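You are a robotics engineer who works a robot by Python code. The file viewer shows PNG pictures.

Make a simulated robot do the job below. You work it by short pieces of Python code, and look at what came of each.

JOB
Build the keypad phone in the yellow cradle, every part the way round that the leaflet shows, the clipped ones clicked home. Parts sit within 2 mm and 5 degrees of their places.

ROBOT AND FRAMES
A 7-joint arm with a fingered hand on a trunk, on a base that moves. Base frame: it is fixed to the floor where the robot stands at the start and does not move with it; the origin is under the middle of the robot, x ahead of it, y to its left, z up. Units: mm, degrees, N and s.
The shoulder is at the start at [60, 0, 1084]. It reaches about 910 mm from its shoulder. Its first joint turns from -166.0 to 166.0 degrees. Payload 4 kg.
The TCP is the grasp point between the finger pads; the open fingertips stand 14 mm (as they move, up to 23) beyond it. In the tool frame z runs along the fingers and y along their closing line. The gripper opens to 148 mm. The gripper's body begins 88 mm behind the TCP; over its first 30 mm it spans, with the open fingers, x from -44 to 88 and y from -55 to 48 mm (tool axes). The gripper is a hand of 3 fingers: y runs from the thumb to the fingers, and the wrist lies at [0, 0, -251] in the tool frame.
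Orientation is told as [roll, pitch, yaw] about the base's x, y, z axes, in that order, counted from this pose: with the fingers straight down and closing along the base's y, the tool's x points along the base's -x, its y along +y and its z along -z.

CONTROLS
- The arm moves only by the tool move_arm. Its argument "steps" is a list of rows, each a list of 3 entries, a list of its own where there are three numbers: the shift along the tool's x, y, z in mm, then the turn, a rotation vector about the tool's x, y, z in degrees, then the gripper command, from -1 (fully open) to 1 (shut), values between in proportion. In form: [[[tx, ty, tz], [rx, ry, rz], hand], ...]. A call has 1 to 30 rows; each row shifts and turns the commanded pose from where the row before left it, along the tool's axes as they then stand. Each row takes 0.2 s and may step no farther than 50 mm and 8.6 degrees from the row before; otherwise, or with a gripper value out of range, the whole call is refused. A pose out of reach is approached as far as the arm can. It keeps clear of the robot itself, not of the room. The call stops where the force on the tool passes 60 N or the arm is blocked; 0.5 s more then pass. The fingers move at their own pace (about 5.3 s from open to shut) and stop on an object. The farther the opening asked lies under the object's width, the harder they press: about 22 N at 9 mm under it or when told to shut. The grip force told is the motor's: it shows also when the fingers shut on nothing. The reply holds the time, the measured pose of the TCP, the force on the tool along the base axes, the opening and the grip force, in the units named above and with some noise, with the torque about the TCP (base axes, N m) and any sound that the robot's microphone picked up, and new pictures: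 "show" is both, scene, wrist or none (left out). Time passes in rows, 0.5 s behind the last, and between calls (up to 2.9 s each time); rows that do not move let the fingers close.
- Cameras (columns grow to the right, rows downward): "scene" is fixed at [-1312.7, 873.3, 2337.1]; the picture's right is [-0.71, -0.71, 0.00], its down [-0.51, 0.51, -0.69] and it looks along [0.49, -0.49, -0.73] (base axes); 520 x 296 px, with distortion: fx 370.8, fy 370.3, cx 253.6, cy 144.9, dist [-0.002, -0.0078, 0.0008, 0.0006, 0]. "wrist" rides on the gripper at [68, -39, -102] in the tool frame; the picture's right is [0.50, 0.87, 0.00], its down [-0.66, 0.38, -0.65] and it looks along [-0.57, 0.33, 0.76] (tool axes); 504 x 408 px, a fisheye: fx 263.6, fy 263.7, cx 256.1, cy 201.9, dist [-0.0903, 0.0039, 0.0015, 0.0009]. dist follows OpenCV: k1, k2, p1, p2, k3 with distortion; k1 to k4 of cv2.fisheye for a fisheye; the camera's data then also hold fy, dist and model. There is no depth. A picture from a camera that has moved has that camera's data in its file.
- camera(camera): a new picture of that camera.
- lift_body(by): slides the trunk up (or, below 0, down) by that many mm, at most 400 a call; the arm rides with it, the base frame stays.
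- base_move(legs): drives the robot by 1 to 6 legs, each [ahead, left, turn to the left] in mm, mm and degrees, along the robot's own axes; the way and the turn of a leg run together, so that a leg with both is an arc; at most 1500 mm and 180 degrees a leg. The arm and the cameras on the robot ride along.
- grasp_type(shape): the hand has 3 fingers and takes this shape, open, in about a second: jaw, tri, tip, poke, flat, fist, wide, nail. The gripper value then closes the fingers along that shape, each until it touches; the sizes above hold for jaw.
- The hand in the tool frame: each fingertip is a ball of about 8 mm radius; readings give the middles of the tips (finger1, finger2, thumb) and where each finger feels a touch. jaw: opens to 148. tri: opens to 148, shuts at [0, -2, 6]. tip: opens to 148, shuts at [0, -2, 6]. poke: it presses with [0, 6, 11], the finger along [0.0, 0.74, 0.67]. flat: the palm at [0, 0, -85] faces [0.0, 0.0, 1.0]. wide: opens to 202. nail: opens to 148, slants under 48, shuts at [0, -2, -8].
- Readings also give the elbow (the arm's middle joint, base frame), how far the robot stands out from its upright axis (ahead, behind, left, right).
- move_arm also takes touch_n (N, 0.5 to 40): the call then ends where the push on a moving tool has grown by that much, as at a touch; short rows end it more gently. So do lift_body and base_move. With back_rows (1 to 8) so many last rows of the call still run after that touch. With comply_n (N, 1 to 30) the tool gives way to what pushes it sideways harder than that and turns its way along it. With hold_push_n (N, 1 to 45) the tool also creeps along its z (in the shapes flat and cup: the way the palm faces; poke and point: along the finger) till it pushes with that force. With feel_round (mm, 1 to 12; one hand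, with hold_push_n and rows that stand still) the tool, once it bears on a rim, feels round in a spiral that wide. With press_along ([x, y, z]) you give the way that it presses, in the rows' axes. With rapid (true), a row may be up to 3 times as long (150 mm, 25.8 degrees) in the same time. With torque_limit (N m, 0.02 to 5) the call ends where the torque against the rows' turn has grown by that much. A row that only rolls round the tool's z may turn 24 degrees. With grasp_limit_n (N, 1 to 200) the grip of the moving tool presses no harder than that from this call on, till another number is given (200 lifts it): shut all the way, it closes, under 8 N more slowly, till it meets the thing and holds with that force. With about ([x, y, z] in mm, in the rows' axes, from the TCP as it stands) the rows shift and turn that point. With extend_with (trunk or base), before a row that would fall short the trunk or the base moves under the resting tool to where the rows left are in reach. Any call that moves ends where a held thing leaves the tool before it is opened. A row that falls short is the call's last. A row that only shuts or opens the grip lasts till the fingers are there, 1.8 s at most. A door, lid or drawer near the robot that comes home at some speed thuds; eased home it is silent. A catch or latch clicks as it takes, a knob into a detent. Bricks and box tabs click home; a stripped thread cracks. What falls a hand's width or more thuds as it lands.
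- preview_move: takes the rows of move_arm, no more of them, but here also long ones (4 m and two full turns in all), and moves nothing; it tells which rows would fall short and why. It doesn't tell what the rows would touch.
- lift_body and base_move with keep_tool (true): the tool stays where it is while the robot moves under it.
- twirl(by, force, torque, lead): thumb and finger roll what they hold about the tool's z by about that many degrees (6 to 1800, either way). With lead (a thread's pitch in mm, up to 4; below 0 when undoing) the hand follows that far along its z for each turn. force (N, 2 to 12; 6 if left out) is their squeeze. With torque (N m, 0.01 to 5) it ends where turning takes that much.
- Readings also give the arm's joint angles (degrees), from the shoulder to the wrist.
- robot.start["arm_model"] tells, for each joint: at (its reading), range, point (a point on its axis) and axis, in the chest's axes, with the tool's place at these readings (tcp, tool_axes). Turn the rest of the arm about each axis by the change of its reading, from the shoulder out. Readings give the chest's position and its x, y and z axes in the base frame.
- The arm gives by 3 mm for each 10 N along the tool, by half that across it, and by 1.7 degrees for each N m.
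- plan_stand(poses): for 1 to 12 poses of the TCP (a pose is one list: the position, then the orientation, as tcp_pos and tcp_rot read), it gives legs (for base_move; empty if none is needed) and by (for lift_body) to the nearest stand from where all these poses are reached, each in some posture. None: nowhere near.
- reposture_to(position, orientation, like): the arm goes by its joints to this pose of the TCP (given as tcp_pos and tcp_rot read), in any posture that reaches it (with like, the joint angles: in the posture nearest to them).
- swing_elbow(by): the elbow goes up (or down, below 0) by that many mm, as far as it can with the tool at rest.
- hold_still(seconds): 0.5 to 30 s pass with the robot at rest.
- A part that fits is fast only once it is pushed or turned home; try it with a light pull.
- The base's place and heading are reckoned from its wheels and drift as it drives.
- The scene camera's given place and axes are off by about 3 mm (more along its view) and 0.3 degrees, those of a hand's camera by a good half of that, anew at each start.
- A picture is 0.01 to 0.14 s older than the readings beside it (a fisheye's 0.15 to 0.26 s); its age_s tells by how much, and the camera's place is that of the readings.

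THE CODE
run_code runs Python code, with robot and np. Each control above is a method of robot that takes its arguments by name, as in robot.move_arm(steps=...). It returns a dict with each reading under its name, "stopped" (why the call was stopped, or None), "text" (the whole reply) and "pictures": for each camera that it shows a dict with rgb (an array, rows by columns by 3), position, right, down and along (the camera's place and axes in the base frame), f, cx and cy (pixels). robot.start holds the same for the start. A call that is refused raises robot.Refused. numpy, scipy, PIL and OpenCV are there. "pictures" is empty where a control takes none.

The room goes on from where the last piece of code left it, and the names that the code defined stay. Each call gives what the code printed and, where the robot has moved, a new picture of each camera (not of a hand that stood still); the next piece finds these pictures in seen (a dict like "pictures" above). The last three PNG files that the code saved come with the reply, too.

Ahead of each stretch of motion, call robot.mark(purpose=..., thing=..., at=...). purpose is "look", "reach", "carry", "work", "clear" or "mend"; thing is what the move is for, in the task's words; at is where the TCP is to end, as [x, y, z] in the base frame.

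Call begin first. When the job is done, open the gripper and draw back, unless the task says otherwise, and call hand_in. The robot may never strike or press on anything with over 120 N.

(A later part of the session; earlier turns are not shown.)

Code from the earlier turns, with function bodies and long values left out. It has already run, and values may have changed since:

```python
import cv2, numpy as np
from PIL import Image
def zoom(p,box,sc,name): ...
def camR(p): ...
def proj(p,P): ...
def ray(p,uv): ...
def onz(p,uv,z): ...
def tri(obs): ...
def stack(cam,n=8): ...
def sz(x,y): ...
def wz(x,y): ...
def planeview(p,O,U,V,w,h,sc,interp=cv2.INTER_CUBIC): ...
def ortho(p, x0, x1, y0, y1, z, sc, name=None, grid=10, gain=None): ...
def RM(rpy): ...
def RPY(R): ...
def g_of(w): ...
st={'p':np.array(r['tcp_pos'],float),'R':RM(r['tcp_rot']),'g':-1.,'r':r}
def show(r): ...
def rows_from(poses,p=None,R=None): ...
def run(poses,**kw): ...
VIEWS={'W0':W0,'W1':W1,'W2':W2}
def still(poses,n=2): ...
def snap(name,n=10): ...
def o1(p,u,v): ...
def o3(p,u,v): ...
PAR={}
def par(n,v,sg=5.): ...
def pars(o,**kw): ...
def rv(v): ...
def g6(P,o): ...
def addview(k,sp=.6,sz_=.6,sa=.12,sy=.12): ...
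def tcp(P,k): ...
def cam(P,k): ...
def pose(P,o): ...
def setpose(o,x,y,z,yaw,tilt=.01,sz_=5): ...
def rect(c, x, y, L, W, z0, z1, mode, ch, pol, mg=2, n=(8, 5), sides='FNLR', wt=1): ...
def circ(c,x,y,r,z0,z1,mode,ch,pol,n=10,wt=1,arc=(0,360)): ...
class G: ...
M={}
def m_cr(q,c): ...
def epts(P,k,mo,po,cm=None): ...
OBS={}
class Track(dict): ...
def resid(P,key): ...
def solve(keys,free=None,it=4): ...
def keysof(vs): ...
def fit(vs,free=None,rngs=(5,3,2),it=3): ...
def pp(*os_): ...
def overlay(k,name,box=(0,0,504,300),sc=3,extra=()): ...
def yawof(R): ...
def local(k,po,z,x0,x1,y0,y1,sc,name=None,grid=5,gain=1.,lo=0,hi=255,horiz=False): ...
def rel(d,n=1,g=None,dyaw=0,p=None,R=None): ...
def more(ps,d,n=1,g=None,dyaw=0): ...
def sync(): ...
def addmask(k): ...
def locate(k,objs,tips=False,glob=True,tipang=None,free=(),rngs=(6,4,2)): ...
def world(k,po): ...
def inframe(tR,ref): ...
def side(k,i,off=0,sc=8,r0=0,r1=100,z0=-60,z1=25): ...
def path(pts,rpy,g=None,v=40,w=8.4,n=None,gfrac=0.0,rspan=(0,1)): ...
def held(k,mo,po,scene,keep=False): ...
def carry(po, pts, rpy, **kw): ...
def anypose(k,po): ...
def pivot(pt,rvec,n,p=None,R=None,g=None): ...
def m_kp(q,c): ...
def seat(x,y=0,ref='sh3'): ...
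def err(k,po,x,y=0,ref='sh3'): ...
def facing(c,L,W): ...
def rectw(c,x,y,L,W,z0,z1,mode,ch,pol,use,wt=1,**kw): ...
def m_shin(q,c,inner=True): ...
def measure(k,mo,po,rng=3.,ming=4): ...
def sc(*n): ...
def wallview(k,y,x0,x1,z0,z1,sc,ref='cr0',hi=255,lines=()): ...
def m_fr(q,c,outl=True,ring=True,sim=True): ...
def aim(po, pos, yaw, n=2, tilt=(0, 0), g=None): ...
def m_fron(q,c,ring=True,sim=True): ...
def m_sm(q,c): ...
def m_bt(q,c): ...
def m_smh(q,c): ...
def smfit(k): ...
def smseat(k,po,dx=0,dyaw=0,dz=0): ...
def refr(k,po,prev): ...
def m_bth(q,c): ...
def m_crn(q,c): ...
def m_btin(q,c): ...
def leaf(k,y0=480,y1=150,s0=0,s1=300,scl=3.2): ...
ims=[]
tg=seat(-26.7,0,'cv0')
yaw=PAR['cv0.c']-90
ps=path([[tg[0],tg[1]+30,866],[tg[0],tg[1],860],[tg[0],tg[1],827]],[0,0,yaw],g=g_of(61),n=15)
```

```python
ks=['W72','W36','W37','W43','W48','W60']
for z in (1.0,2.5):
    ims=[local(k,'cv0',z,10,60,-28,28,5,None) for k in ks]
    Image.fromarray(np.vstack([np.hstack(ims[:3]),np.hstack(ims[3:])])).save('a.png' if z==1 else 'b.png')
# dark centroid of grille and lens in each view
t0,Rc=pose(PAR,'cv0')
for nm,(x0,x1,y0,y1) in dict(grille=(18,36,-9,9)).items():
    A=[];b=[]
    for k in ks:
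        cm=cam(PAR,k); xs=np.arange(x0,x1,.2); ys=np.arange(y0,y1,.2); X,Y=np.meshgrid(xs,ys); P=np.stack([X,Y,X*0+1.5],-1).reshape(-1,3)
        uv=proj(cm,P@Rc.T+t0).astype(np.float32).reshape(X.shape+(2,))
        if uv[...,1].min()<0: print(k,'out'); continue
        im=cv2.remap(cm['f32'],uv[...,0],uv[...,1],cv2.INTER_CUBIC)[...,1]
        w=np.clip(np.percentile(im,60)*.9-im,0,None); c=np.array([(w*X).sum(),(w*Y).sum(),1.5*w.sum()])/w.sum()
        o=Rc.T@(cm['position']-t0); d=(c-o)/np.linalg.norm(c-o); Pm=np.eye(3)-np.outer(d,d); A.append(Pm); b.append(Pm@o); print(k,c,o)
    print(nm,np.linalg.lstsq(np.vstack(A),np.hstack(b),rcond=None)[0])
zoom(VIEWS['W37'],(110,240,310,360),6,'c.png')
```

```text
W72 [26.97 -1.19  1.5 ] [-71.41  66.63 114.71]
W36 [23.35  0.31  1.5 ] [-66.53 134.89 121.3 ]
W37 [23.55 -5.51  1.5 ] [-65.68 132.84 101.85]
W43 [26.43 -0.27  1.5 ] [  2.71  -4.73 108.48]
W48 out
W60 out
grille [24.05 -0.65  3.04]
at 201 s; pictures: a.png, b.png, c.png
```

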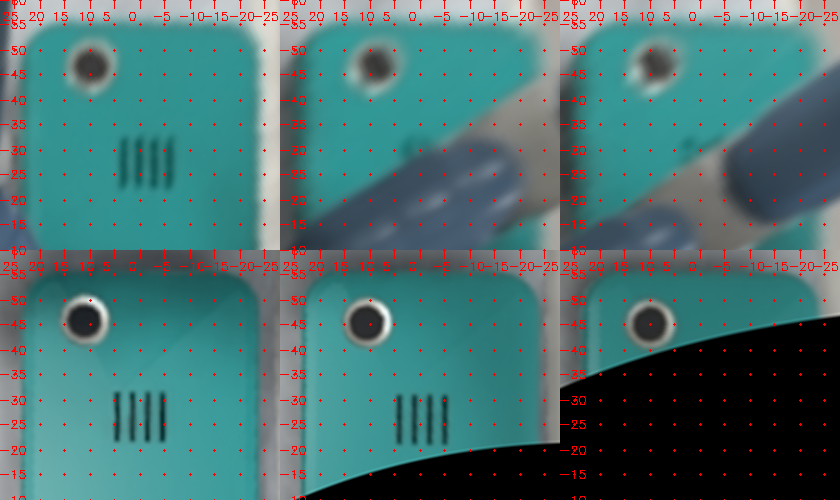

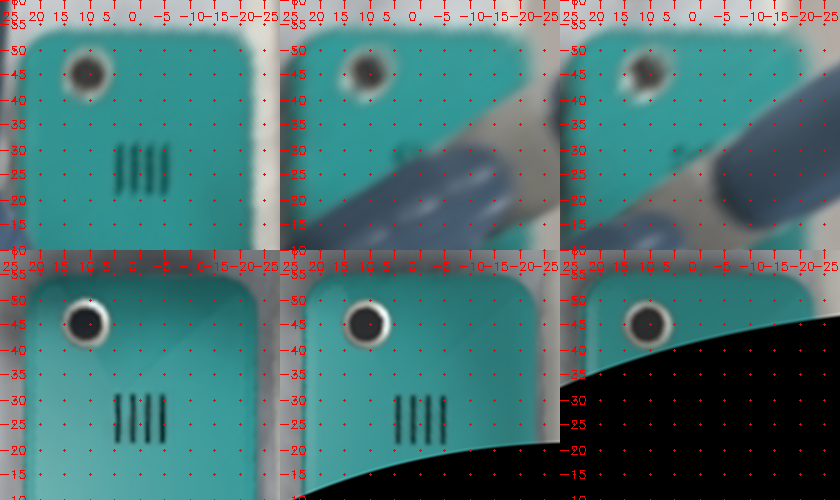

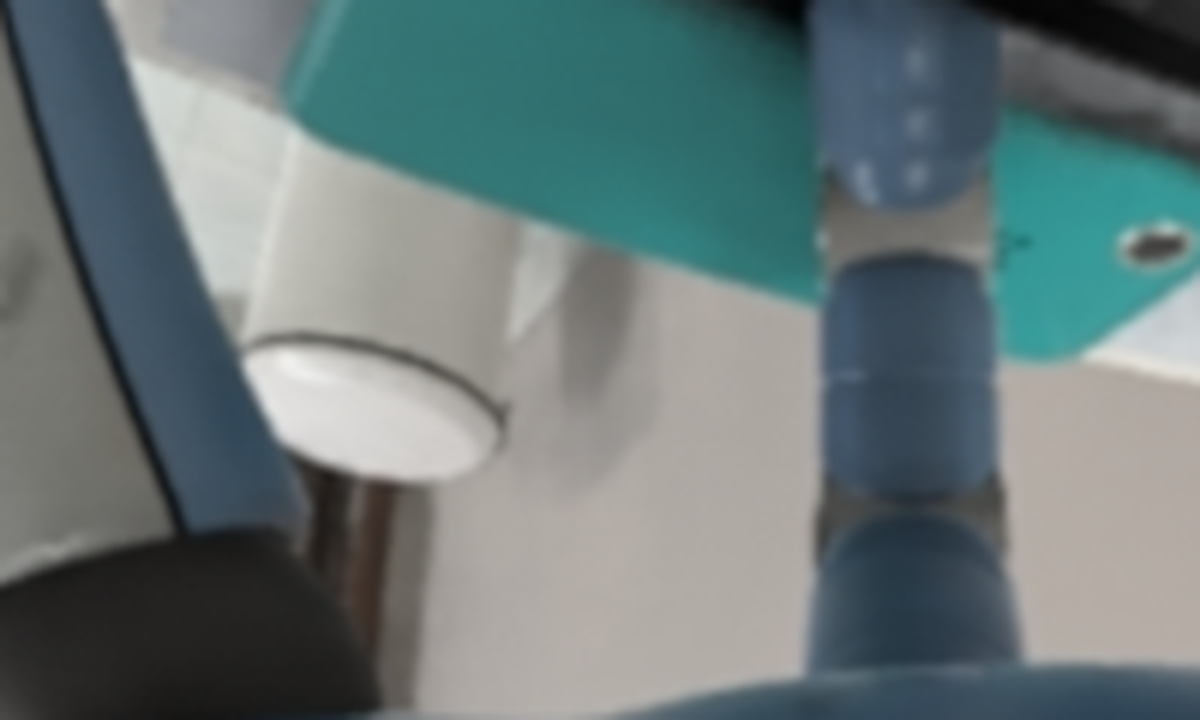

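```python
tg=seat(-26.7,0,'cv0'); yaw=PAR['cv0.c']-90
ps=path([[tg[0],tg[1],822],[tg[0],tg[1],812.0]],[0,0,yaw],n=4)
r=run(still(ps,2),touch_n=2)
snap('W73'); locate('W73',[('cv','cv0')],glob=False); print(tg,yaw)
overlay('W73','a.png',(140,60,440,300),4)
```

```text
time_s: 202.4 | tcp_pos: [496.7, 124.3, 814.4] | tcp_rot: [0.1, 0.2, -91.2] | wrist_force: [-0.4, 0.0, -0.3] | mean force: [0.02, 0.18, 0.33] | wrist_torque: [-0.02, 0.01, 0.0] | width: 60.1 | grip_force: 0.1 | fingertips: [[32.4, 18.8, 0.1], [-32.9, 20.0, -1.5], [0.2, -38.6, -0.1]] | joint angles: [19.9, 43.2, -4.9, 100.8, 6.1, 36.2, -27.5] | joints allow a turn about the tool's z of: [240.0, -190.0]
fit (22, 0.045)
W73 tcp [496.71 126.2  813.44] [ -0.     0.15 -91.2 ] cmd [496.2  125.22 812.  ] [  0.     0.   -91.06] vis-read [-0.34  0.86 -0.89 -0.    0.05  0.08]
[496.2  125.22 809.58] -91.05989060106047
at 202 s; pictures: scene, wrist, a.png
```

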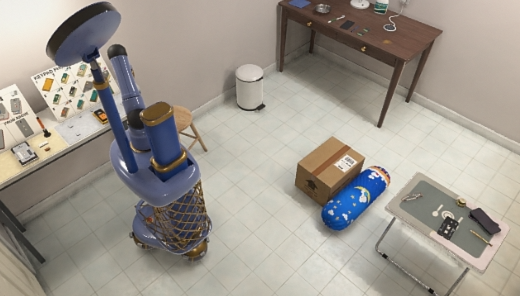

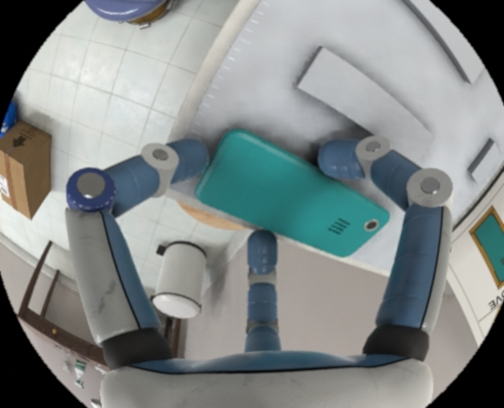

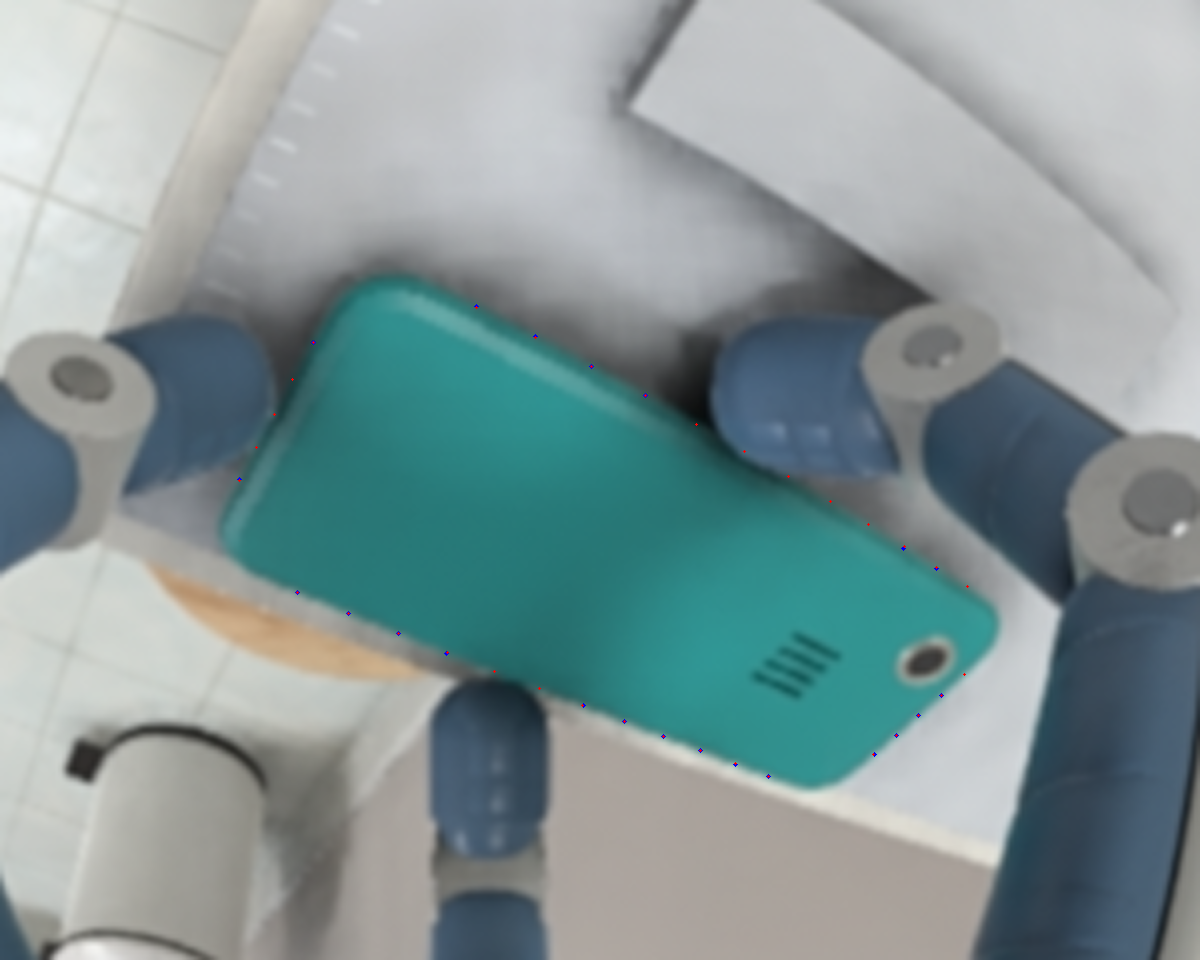

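```python
ps=rel([-0.4,-0.4,-1.5],1)
ps=more(ps,[0,0,-2.0],2,g=g_of(49))
r=run(still(ps,4),grasp_limit_n=3)
snap('W74')
setpose('h_cv',0.5,26.7,-0.3,90,tilt=3)
held('W74','cv','h_cv',[])
overlay('W74','a.png',(140,60,440,300),4,extra=[('cv','h_cv')])
```

```text
time_s: 204.5 | tcp_pos: [497.4, 124.2, 810.3] | tcp_rot: [0.1, 0.2, -91.1] | wrist_force: [0.1, 1.4, 0.2] | mean force: [-0.21, 0.0, 0.22] | wrist_torque: [0.02, -0.03, -0.01] | width: 53.6 | grip_force: 3.3 | fingertips: [[30.4, 17.1, -4.6], [-30.0, 17.3, -4.6], [-0.1, -34.6, -2.3]] | touch: [[23.8, 16.8, -2.8], [-23.3, 17.1, -2.9], [0.0, -27.5, -2.8]] | joint angles: [20.0, 43.7, -4.9, 100.8, 6.2, 35.8, -27.7] | joints allow a turn about the tool's z of: [240.0, -190.0]
fit (16, 0.031)
W74 tcp [497.3  124.74 810.31] [  0.05   0.18 -91.16] cmd [496.31 125.8  809.94] [ -0.     0.15 -91.2 ] vis-read [ 0. -0.  0.  0.  0.  0.]
h_cv x=0.14(0.64) y=27.28(0.49) z=-0.08(1.25) a=0.01(1.45) b=0.62(0.74) c=90.04(0.67)
world [524.57 124.05 810.25] [ 0.19  0.57 -1.12]
at 205 s; pictures: scene, wrist, a.png
```

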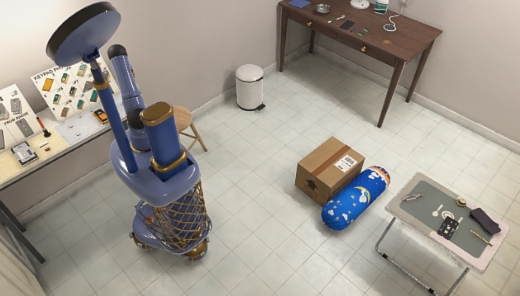

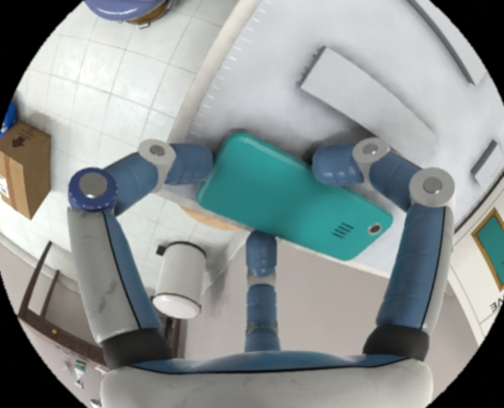

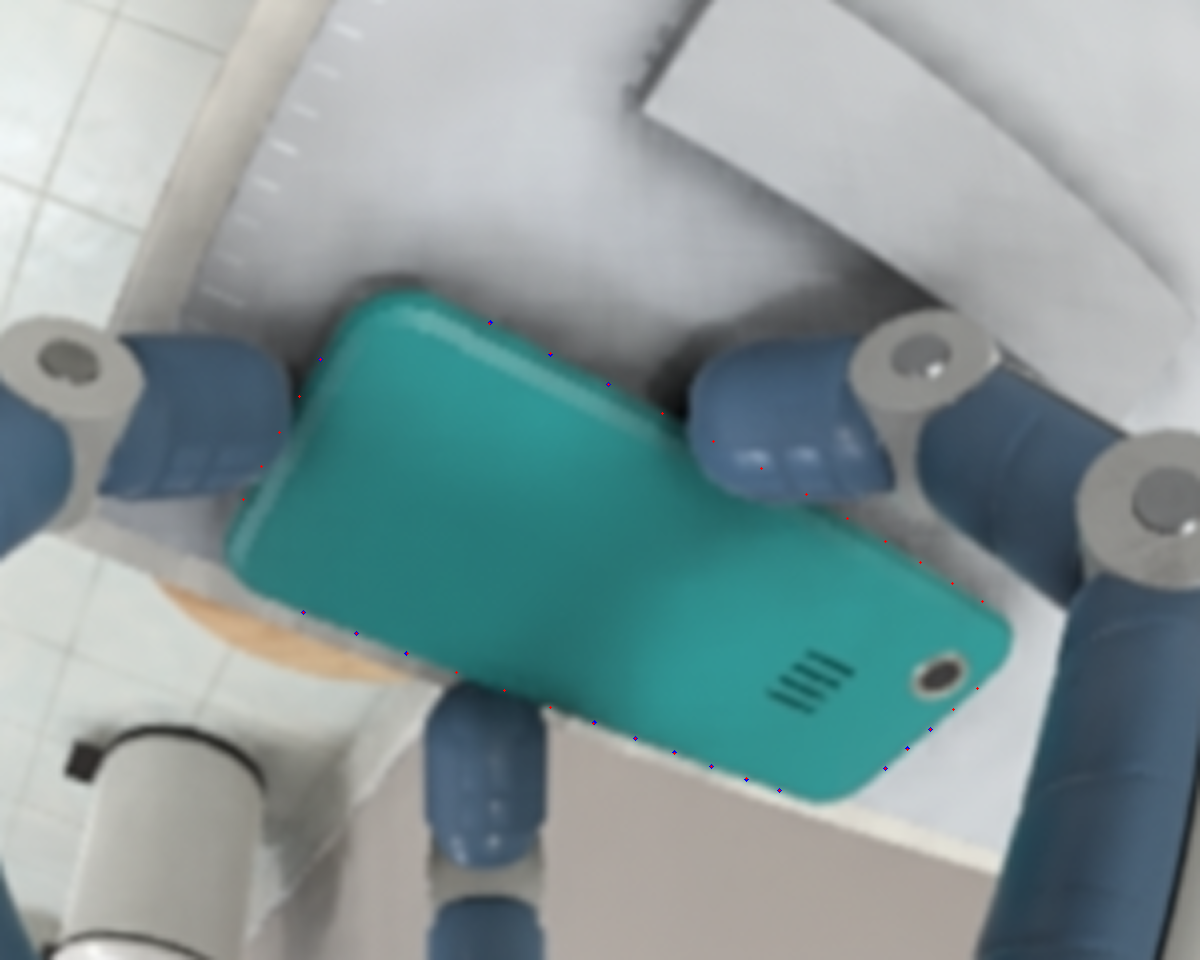

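```python
robot.mark(purpose='carry',thing='back cover',at=[501,344.5,831])
ps=rel([0,0,1.5],1); ps=more(ps,[0,0,3],1); ps=more(ps,[0,1,6],1)
r=run(still(ps,2))
snap('W75')
M['cv_h']=lambda q,c: rect(c,0,0,q.L,q.W,0,q.H,'sil','GR',-1,mg=8.5,n=(24,12),wt=.6)
held('W75','cv_h','h_cv',[])
overlay('W75','a.png',(140,60,440,300),4,extra=[('cv_h','h_cv')])
```

```text
time_s: 206.0 | tcp_pos: [497.0, 125.4, 820.6] | tcp_rot: [0.1, 0.2, -91.1] | wrist_force: [0.3, 0.1, -0.9] | mean force: [0.24, 0.0, 0.31] | wrist_torque: [-0.05, 0.01, -0.01] | width: 53.4 | grip_force: 3.1 | fingertips: [[29.4, 16.3, -5.0], [-29.9, 15.6, -6.2], [-0.6, -35.1, -3.3]] | touch: [[22.5, 16.0, -2.9], [-25.6, 17.0, 0.1], [-0.1, -27.8, -2.9]] | joint angles: [19.8, 42.2, -5.0, 101.0, 6.0, 37.0, -27.5] | joints allow a turn about the tool's z of: [240.0, -190.0]
fit (40, 0.038)
W75 tcp [497.31 126.19 820.84] [  0.06   0.16 -91.16] cmd [497.3  125.74 820.81] [  0.05   0.18 -91.16] vis-read [ 0. -0.  0.  0. -0.  0.]
h_cv x=0.67(0.32) y=27.68(0.23) z=-2.42(0.57) a=2.53(0.55) b=3.97(0.32) c=89.39(0.30)
world [524.98 124.97 818.45] [ 2.69  3.91 -1.67]
at 206 s; pictures: scene, wrist, a.png
```

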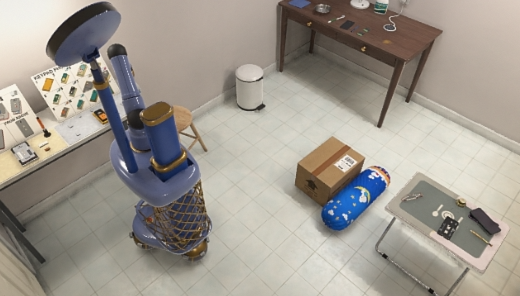

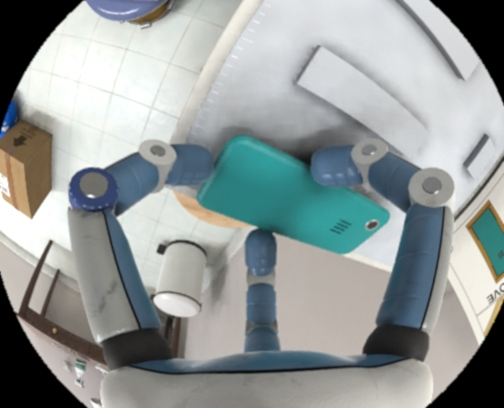

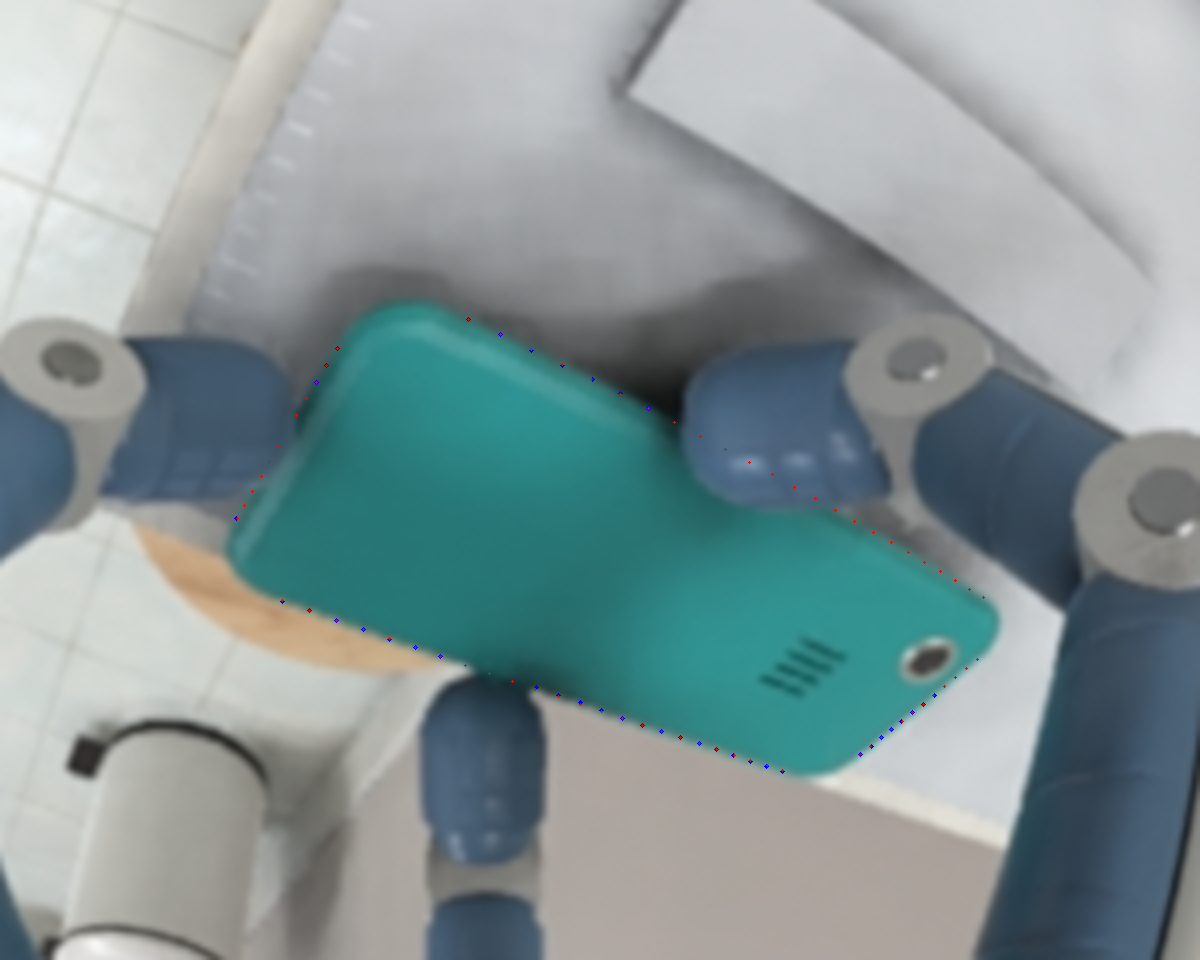

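```python
r=robot.hold_still(seconds=1.0); st['r']=r; show(r)
snap('W76'); held('W76','cv_h','h_cv',[])
overlay('W76','a.png',(140,60,440,300),4,extra=[('cv_h','h_cv')])
```

```text
time_s: 207.0 | tcp_pos: [496.9, 125.4, 820.6] | tcp_rot: [0.0, 0.2, -91.2] | wrist_force: [0.2, 0.1, -0.1] | mean force: [-0.12, -0.14, -0.02] | wrist_torque: [-0.01, 0.01, 0.01] | width: 52.7 | grip_force: 3.1 | fingertips: [[29.4, 16.3, -5.0], [-29.9, 15.6, -6.2], [-0.6, -35.1, -3.3]] | touch: [[23.1, 15.5, -2.9], [-24.5, 16.6, 1.6], [-0.5, -27.4, -2.7]] | joint angles: [19.8, 42.2, -5.0, 101.0, 6.0, 37.0, -27.5]
fit (40, 0.03)
W76 tcp [497.25 126.19 820.84] [  0.     0.16 -91.21] cmd [497.31 126.19 820.84] [  0.06   0.16 -91.16] vis-read [ 0. -0.  0. -0.  0. -0.]
h_cv x=0.43(0.32) y=27.65(0.22) z=-2.05(0.56) a=2.42(0.54) b=4.49(0.31) c=89.42(0.30)
world [524.89 125.18 818.79] [ 2.58  4.48 -1.68]
at 207 s; pictures: scene, wrist, a.png
```

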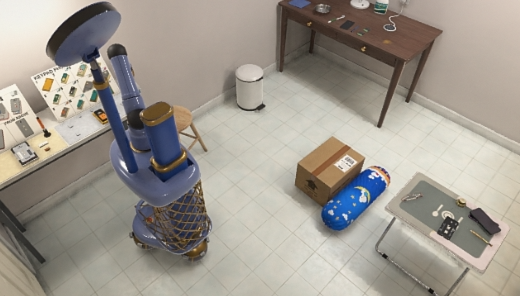

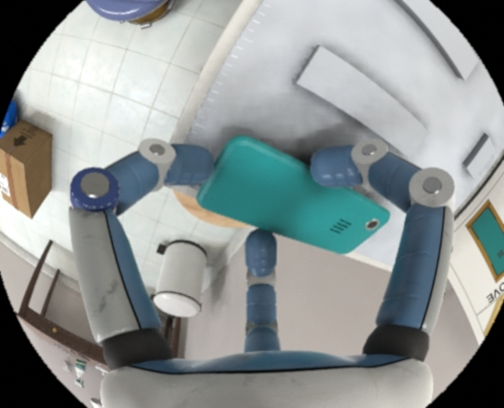

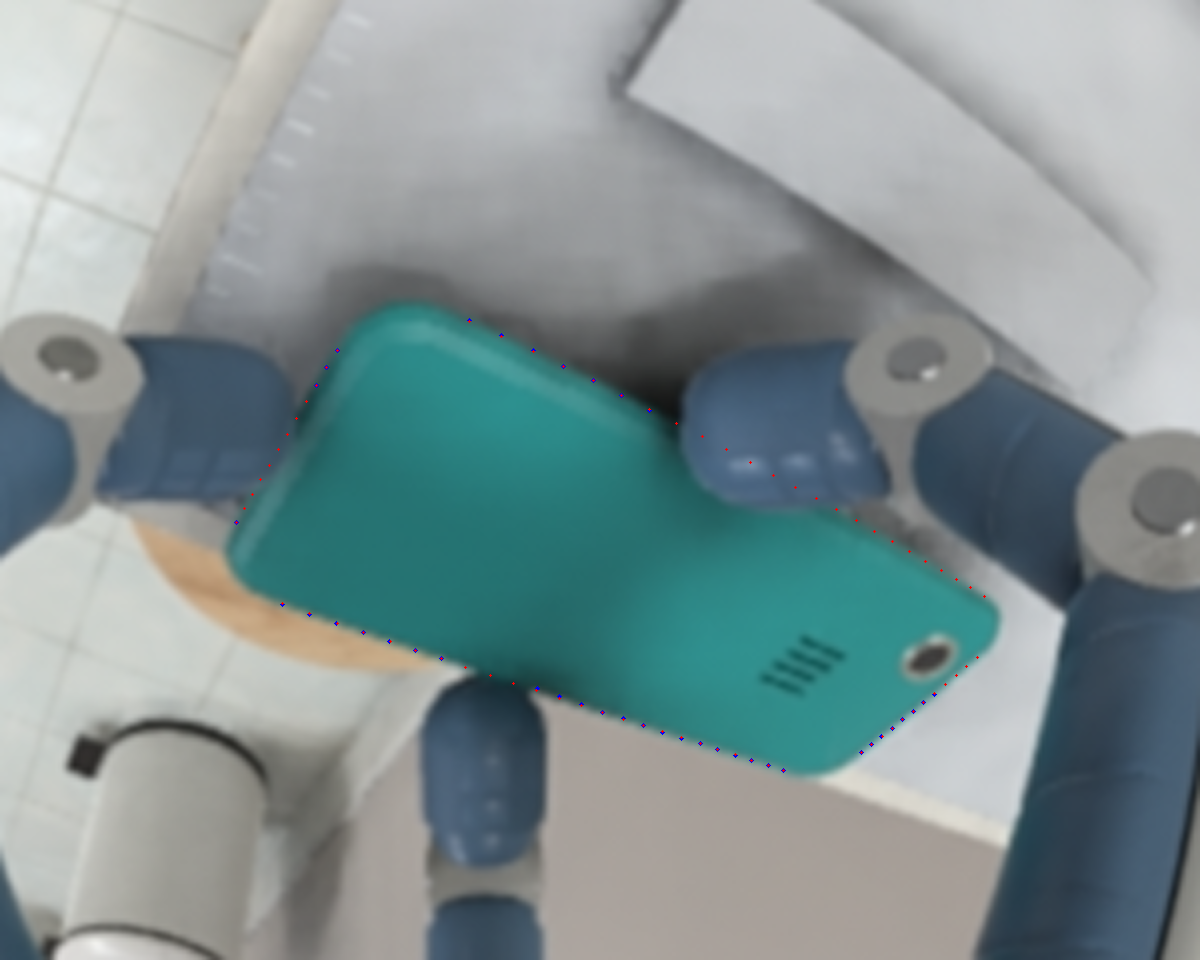

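```python
r=robot.hold_still(seconds=2.0); st['r']=r; show(r)
snap('W77'); held('W77','cv_h','h_cv',[])
def shift(a,b,box):
    x0,y0,x1,y1=box; A=cv2.cvtColor(VIEWS[a]['rgb'],cv2.COLOR_RGB2GRAY).astype(np.float32); B=cv2.cvtColor(VIEWS[b]['rgb'],cv2.COLOR_RGB2GRAY).astype(np.float32)
    W=np.array([[1,0,x0],[0,1,y0]],np.float32); c,W=cv2.findTransformECC(A[y0:y1,x0:x1],B,W,cv2.MOTION_TRANSLATION,(3,100,1e-6),None,1); return W[:,2]-[x0,y0]
for a,b in [('W75','W76'),('W76','W77')]:
    print(a,b,'grille',shift(a,b,(328,217,354,237)),'lens',shift(a,b,(364,218,381,232)),'thumb joint',shift(a,b,(146,141,170,160)),'f1 joint',shift(a,b,(358,142,382,160)))
overlay('W77','a.png',(140,60,440,300),4,extra=[('cv_h','h_cv')])
```

```text
time_s: 209.0 | tcp_pos: [496.9, 125.4, 820.6] | tcp_rot: [0.0, 0.2, -91.1] | wrist_force: [-0.2, -0.5, 0.4] | mean force: [-0.05, -0.05, 0.11] | wrist_torque: [0.02, 0.01, 0.0] | width: 52.5 | grip_force: 3.0 | fingertips: [[29.8, 17.0, -4.6], [-29.9, 15.6, -6.2], [-0.6, -35.1, -3.3]] | touch: [[23.2, 16.9, -2.8], [-25.8, 16.6, 0.0], [0.5, -28.3, -2.5]] | joint angles: [19.8, 42.2, -5.0, 101.0, 6.0, 37.0, -27.5]
fit (43, 0.047)
W77 tcp [497.26 126.19 820.84] [  0.01   0.16 -91.16] cmd [497.25 126.19 820.84] [  0.     0.16 -91.21] vis-read [ 0. -0.  0. -0.  0.  0.]
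h_cv x=0.96(0.29) y=27.59(0.21) z=-1.93(0.49) a=2.89(0.44) b=4.55(0.28) c=88.37(0.23)
world [524.82 124.68 818.91] [ 3.06  4.54 -2.66]
W75 W76 grille [-0.37 -0.44] lens [ 0.15 -0.54] thumb joint [-0.49 -1.44] f1 joint [-0.07 -0.01]
W76 W77 grille [-0.83  1.18] lens [-1.4   1.47] thumb joint [0.01 0.01] f1 joint [0.53 0.89]
at 209 s; pictures: scene, wrist, a.png
```

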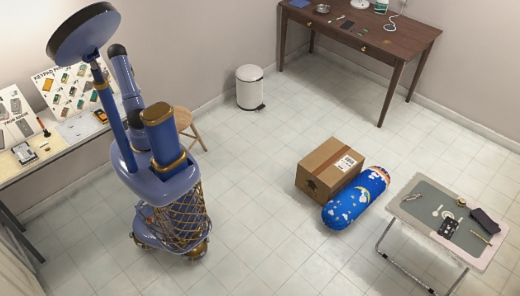

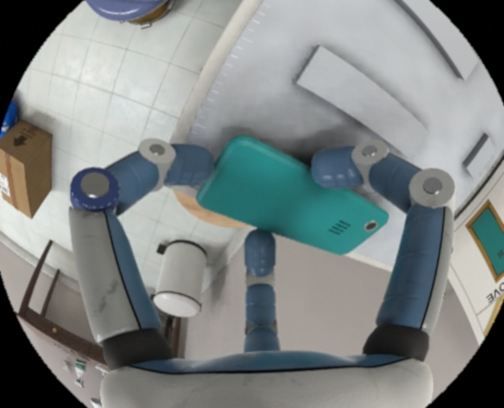

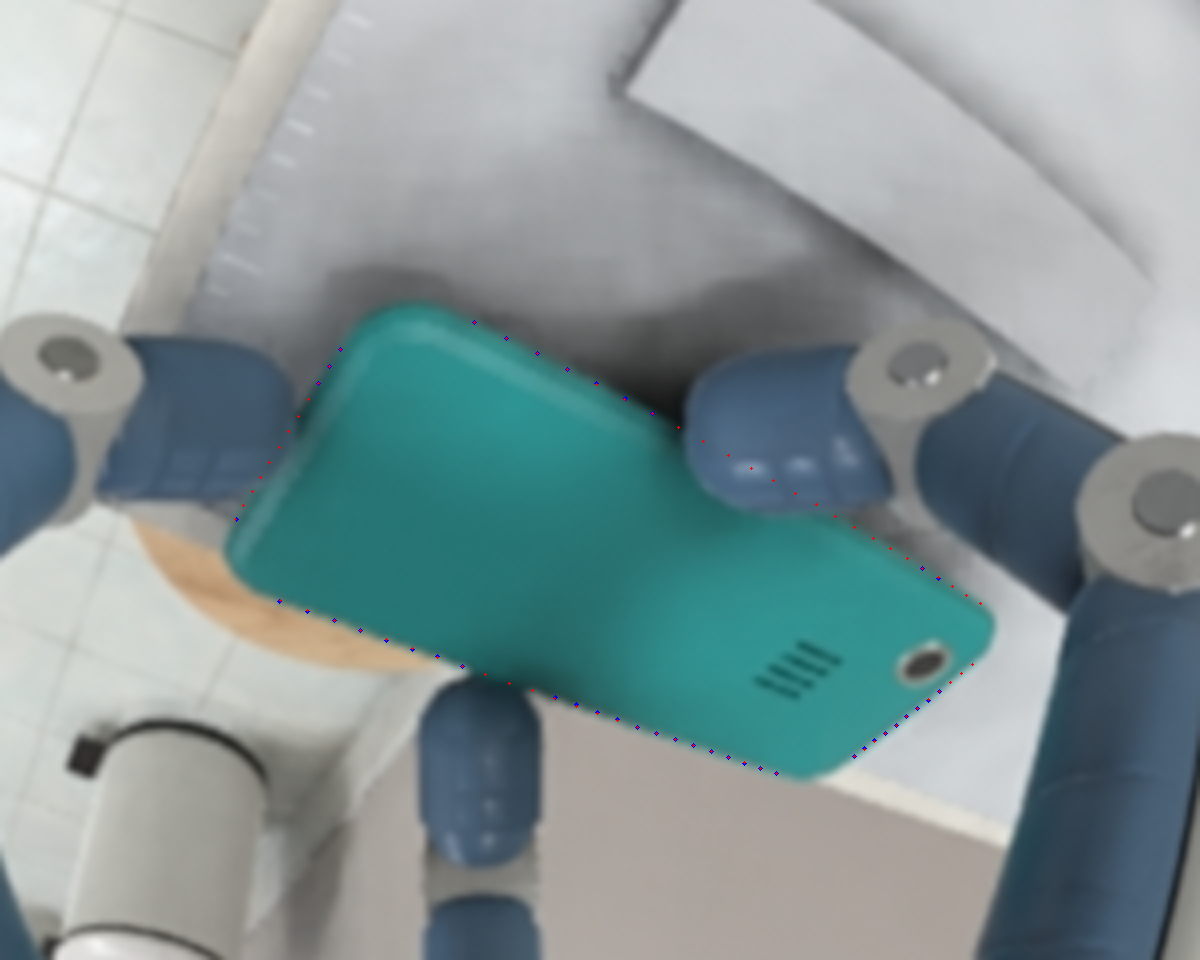

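```python
tc=seat(-0.8,0,'fr3')
e=aim('h_cv',[tc[0],tc[1],836.5],0,n=1,tilt=(0.5,2.0))[-1]; print(e[0],RPY(e[1]))
ps=carry('h_cv',[[525,135,845],[tc[0],tc[1]-25,850],[tc[0],tc[1],836.5]],RPY(e[1]),n=13)
r=run(still(ps,3))
snap('W78'); SC3=[('cr_n','cr0')]
held('W78','cv_h','h_cv',SC3); err('W78','h_cv',0,0,'fr3')
overlay('W78','a.png',(140,60,440,300),4,extra=[('cv_h','h_cv'),('cr_n','cr0'),('fr_on2','fr3')])
```

```text
[500.18 344.37 837.19] [  2.48  -2.46 -88.4 ]
time_s: 212.2 | tcp_pos: [498.9, 344.7, 835.7] | tcp_rot: [2.7, -2.6, -88.2] | wrist_force: [-0.4, 0.2, 0.2] | mean force: [0.12, 0.31, -0.28] | wrist_torque: [-0.01, 0.03, -0.01] | width: 52.4 | grip_force: 3.1 | fingertips: [[29.8, 17.0, -4.6], [-29.9, 15.6, -6.2], [0.7, -34.5, -4.0]] | touch: [[22.6, 16.6, -2.9], [-24.4, 17.1, -0.3], [-0.2, -28.0, -3.9]] | joint angles: [-11.5, 35.1, -7.4, 112.6, 3.0, 29.9, 0.9] | joints allow a turn about the tool's z of: [220.0, -230.0]
fit (60, 0.046)
W78 tcp [499.18 346.22 835.09] [  2.76  -2.64 -88.39] cmd [500.18 344.37 837.19] [  2.48  -2.46 -88.4 ] vis-read [ 0.1   1.08 -0.33  0.01 -0.04 -0.07]
h_cv x=0.54(0.30) y=27.68(0.20) z=-1.68(0.51) a=1.85(0.47) b=4.24(0.29) c=88.85(0.23)
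world [526.91 346.45 834.77] [-0.74  1.43  0.46]
to go [ 1.73 -2.3 ] dyaw -0.44 height over shell bottom 16.88 tilt [-0.74  1.43]
at 212 s; pictures: scene, wrist, a.png
```

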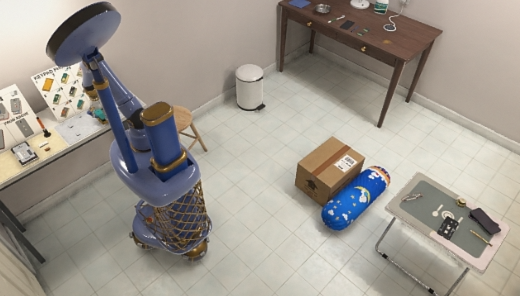

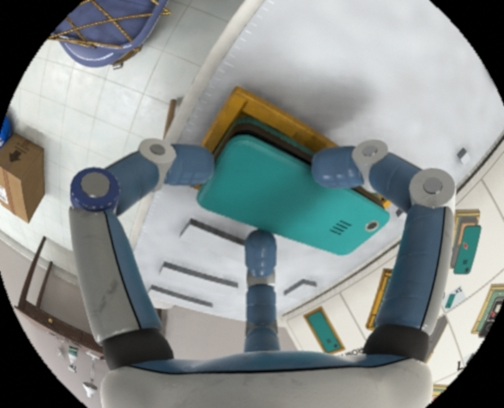

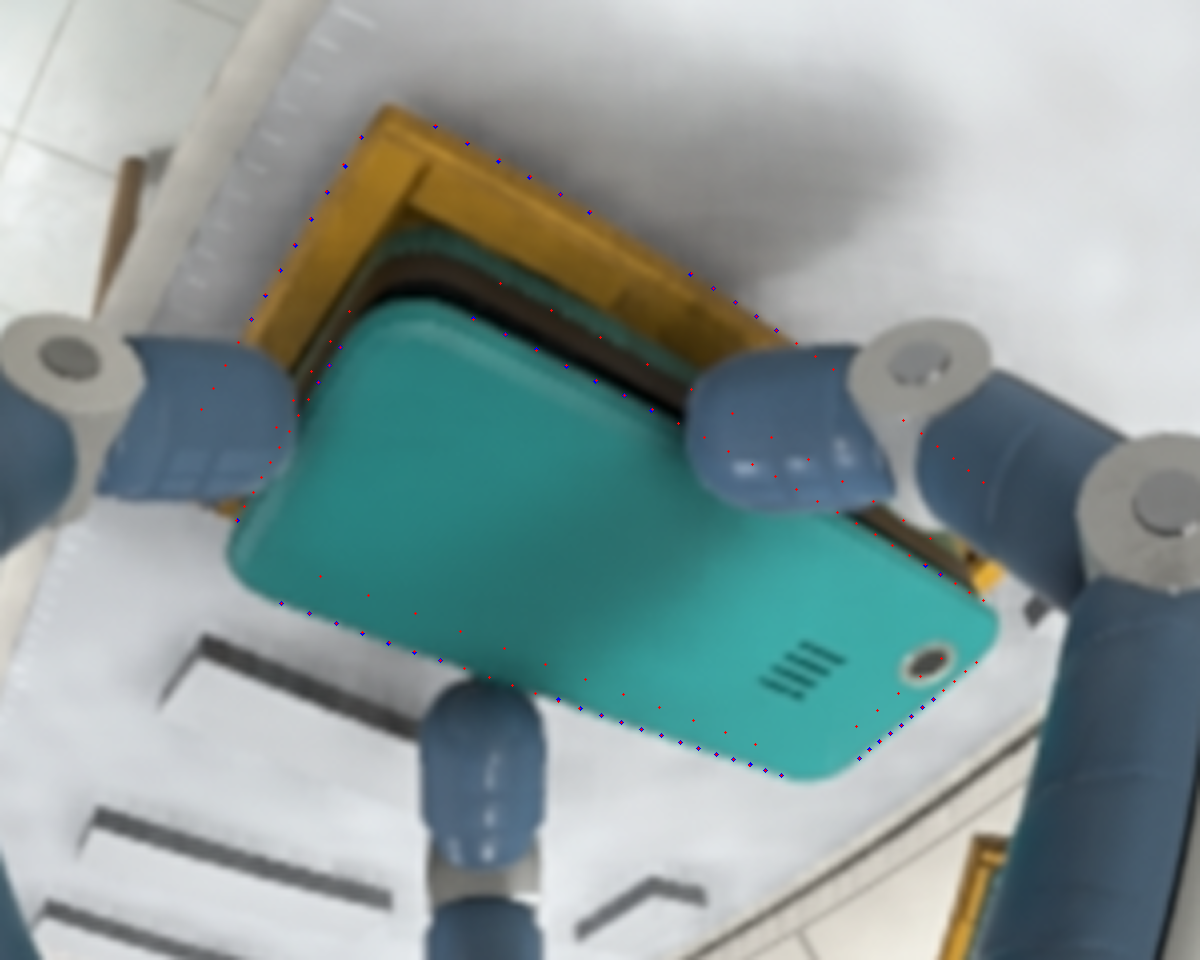

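```python
setpose('o0',0,0,0,0)
ims=[local(k,'o0',807.7,470,660,160,300,3.2,None,grid=10) for k in ['W71','W68','W78']]
Image.fromarray(np.hstack(ims)).save('a.png')
```

```text
at 212 s; pictures: a.png
```

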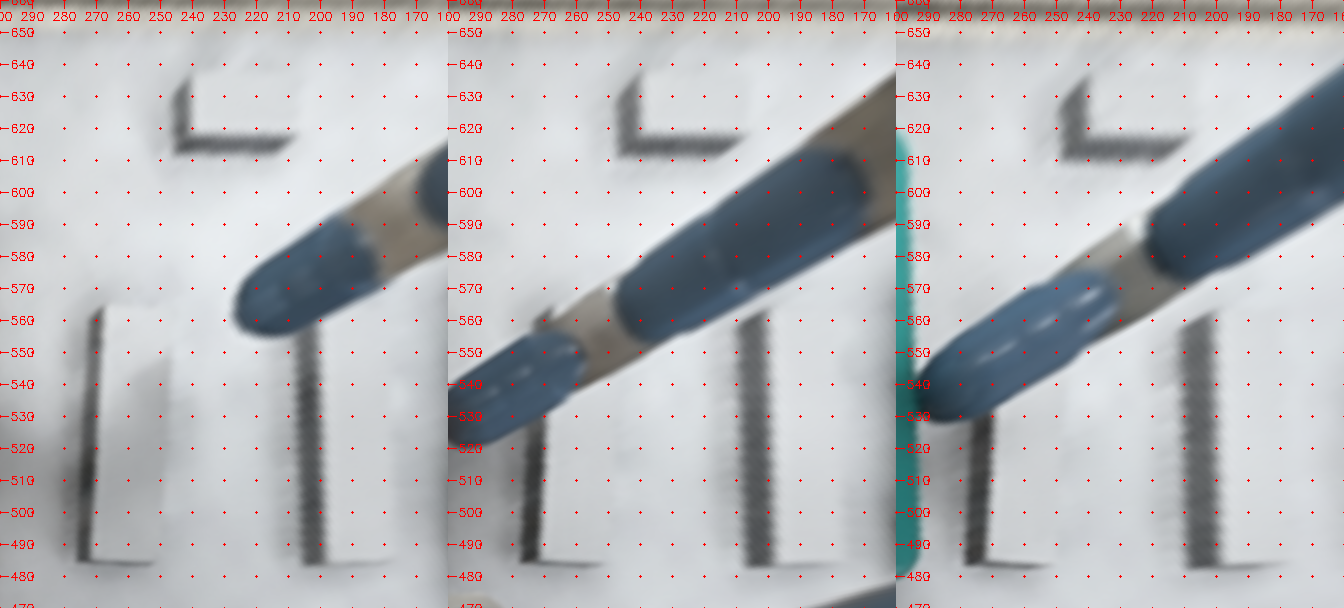

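```python
def m_st(q,c,sides='L'):
    return rect(c,0,0,q.L,q.W,0,5,'top','L',-1,mg=3,n=(10 if q.L>40 else 3,5),sides=sides)+rect(c,0,0,q.L,q.W,0,5,'sil','L',1,mg=3,n=(10 if q.L>40 else 3,5),sides=sides,wt=.6)
M['sa']=m_st; M['sb']=lambda q,c:m_st(q,c,'LN')
pars('sa',L=(78,.01),W=(22,.01)); pars('sb',L=(18,.01),W=(32,.01))
setpose('sa0',524,258.8,802.7,-3.2,sz_=.3); setpose('sa1',524,188.6,802.7,2.1,sz_=.3); setpose('sb0',627,224,802.7,0,sz_=.3)
ST=[('sa','sa0'),('sa','sa1'),('sb','sb0')]
ks=['W65','W66','W67','W68','W69','W70','W71']
for k in ks: OBS[k]=[o for o in OBS[k] if o[0]!='bt_in']+ST
fit(ks,free={'sa0','sa1','sb0'},rngs=(3,2)); fit(ks,free={'sa0','sa1','sb0'}|set(ks),rngs=(2,))
for o in ['sa0','sa1','sb0']: pp(o)
for k in ks: print(k,g6(PAR,k))
SC3=[('cr_n','cr0')]+ST
held('W78','cv_h','h_cv',SC3); err('W78','h_cv',0,0,'fr3'); pp('W78'); pp('fr3'); pp('cr0')
overlay('W78','a.png',(140,60,440,320),4,extra=[('cv_h','h_cv')]+SC3)
```

```text
fit (327, 0.366)
fit (736, 0.145)
sa0 x=523.41(4.99) y=258.81(0.36) z=803.05(0.26) a=0.00(0.01) b=0.00(0.01) c=-3.08(0.16)
sa1 x=523.30(4.99) y=188.95(0.43) z=803.17(0.27) a=0.00(0.01) b=-0.00(0.01) c=1.77(0.17)
sb0 x=626.16(0.34) y=224.43(0.36) z=803.03(0.29) a=0.00(0.01) b=0.00(0.01) c=-0.29(0.49)
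W65 [ 0.05  0.65 -0.35 -0.08  0.01 -0.05]
W66 [-0.42  0.2  -0.15 -0.08 -0.04 -0.08]
W67 [ 0.05  0.31  0.42 -0.03 -0.02 -0.06]
W68 [ 0.15  0.36  0.49  0.01  0.02 -0.05]
W69 [ 0.7   0.16 -0.32 -0.04 -0.05 -0.06]
W70 [ 0.72  0.14 -0.19 -0.01 -0.03 -0.07]
W71 [ 0.4  -0.47 -0.46 -0.04  0.05 -0.05]
fit (106, 0.101)
W78 tcp [499.17 346.31 835.28] [  2.73  -2.71 -88.36] cmd [500.18 344.37 837.19] [  2.48  -2.46 -88.4 ] vis-read [ 0.09  1.16 -0.13 -0.06 -0.01 -0.04]
h_cv x=0.53(0.30) y=27.68(0.20) z=-1.67(0.51) a=1.84(0.47) b=4.24(0.29) c=88.84(0.23)
world [526.9  346.56 834.96] [-0.81  1.46  0.48]
to go [ 1.74 -2.41] dyaw -0.46 height over shell bottom 17.07 tilt [-0.81  1.46]
W78 x=0.09(0.07) y=1.16(0.08) z=-0.13(0.25) a=-0.06(0.09) b=-0.01(0.06) c=-0.04(0.06)
fr3 x=528.64(0.17) y=344.15(0.15) z=817.89(0.28) a=0.60(0.29) b=0.26(0.10) c=0.03(0.08)
cr0 x=528.97(0.15) y=344.49(0.15) z=802.38(0.24) a=0.00(0.01) b=-0.01(0.01) c=-0.21(0.06)
at 212 s; pictures: a.png
```

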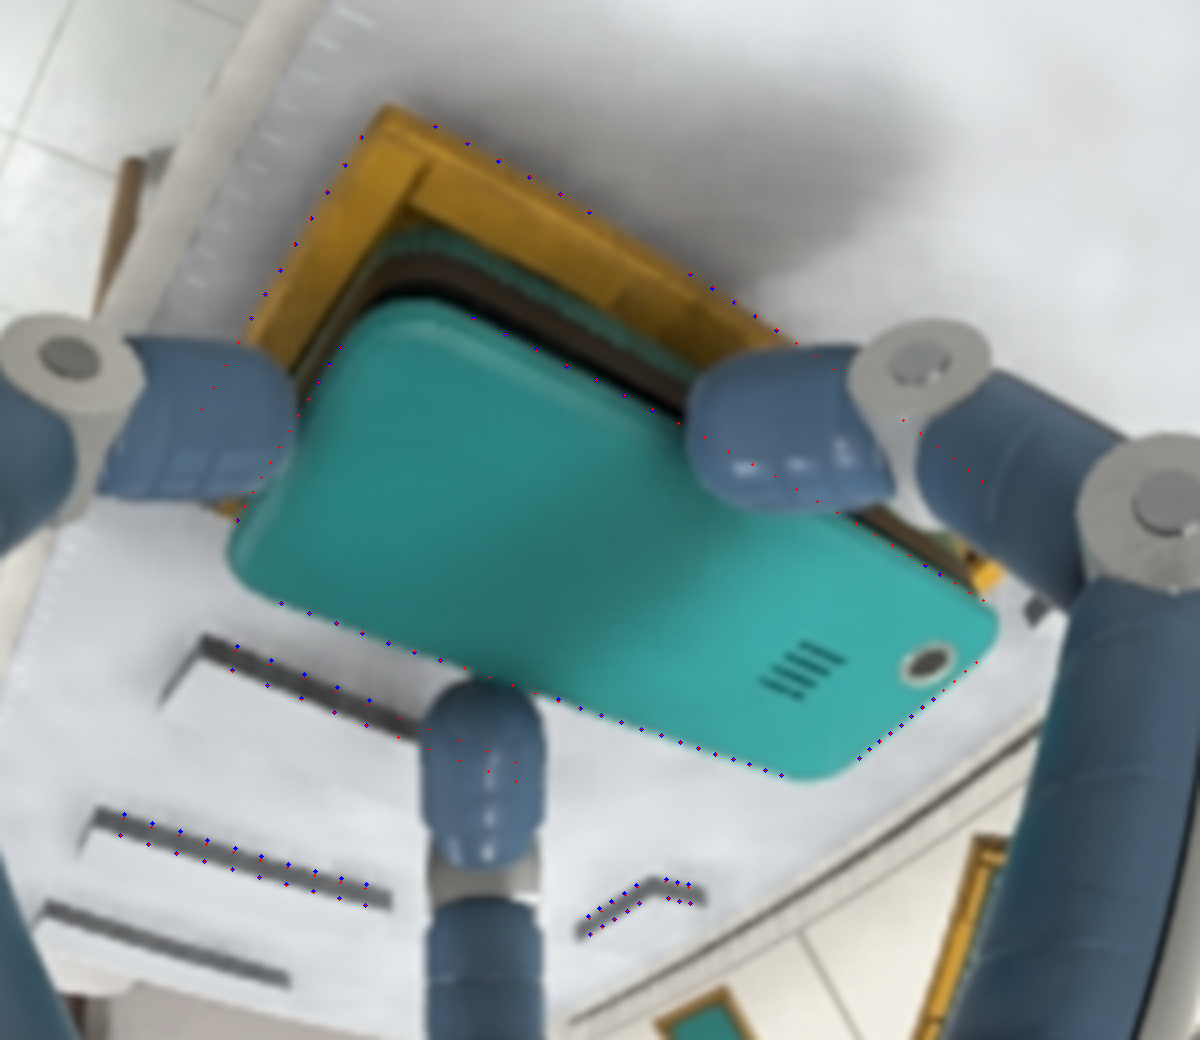

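```python
tc=seat(-0.3,0.08,'fr3')
ps=aim('h_cv',[tc[0],tc[1],832.2],0,n=3,tilt=(-0.3,1.2))
r=run(still(ps,3),touch_n=1.5)
snap('W79'); held('W79','cv_h','h_cv',SC3); err('W79','h_cv',0,0,'fr3')
overlay('W79','a.png',(140,60,440,320),4,extra=[('cv_h','h_cv')]+SC3)
```

```text
time_s: 213.6 | tcp_pos: [501.6, 341.4, 833.7] | tcp_rot: [3.1, -2.2, -88.7] | wrist_force: [-0.7, 0.3, -0.7] | mean force: [-0.12, 0.11, -0.15] | wrist_torque: [-0.02, 0.03, -0.04] | width: 52.4 | grip_force: 3.5 | fingertips: [[29.8, 17.0, -4.6], [-29.9, 15.6, -6.2], [0.7, -34.5, -4.0]] | touch: [[23.3, 16.6, -2.6], [-24.5, 16.9, -0.3], [0.2, -28.2, -3.4]] | joint angles: [-10.7, 35.5, -7.1, 112.5, 3.5, 29.3, 0.5] | joints allow a turn about the tool's z of: [220.0, -230.0]
fit (107, 0.117)
W79 tcp [500.86 342.94 833.31] [  3.07  -2.3  -88.9 ] cmd [500.61 344.22 832.4 ] [  3.    -2.2  -88.87] vis-read [-0.72  0.57 -0.18 -0.05  0.   -0.11]
h_cv x=0.86(0.30) y=27.75(0.21) z=-2.04(0.52) a=1.80(0.49) b=3.96(0.30) c=89.19(0.25)
world [528.7  342.59 832.8 ] [-0.46  0.86  0.32]
to go [-0.05  1.56] dyaw -0.29 height over shell bottom 14.91 tilt [-0.46  0.86]
at 214 s; pictures: scene, wrist, a.png
```

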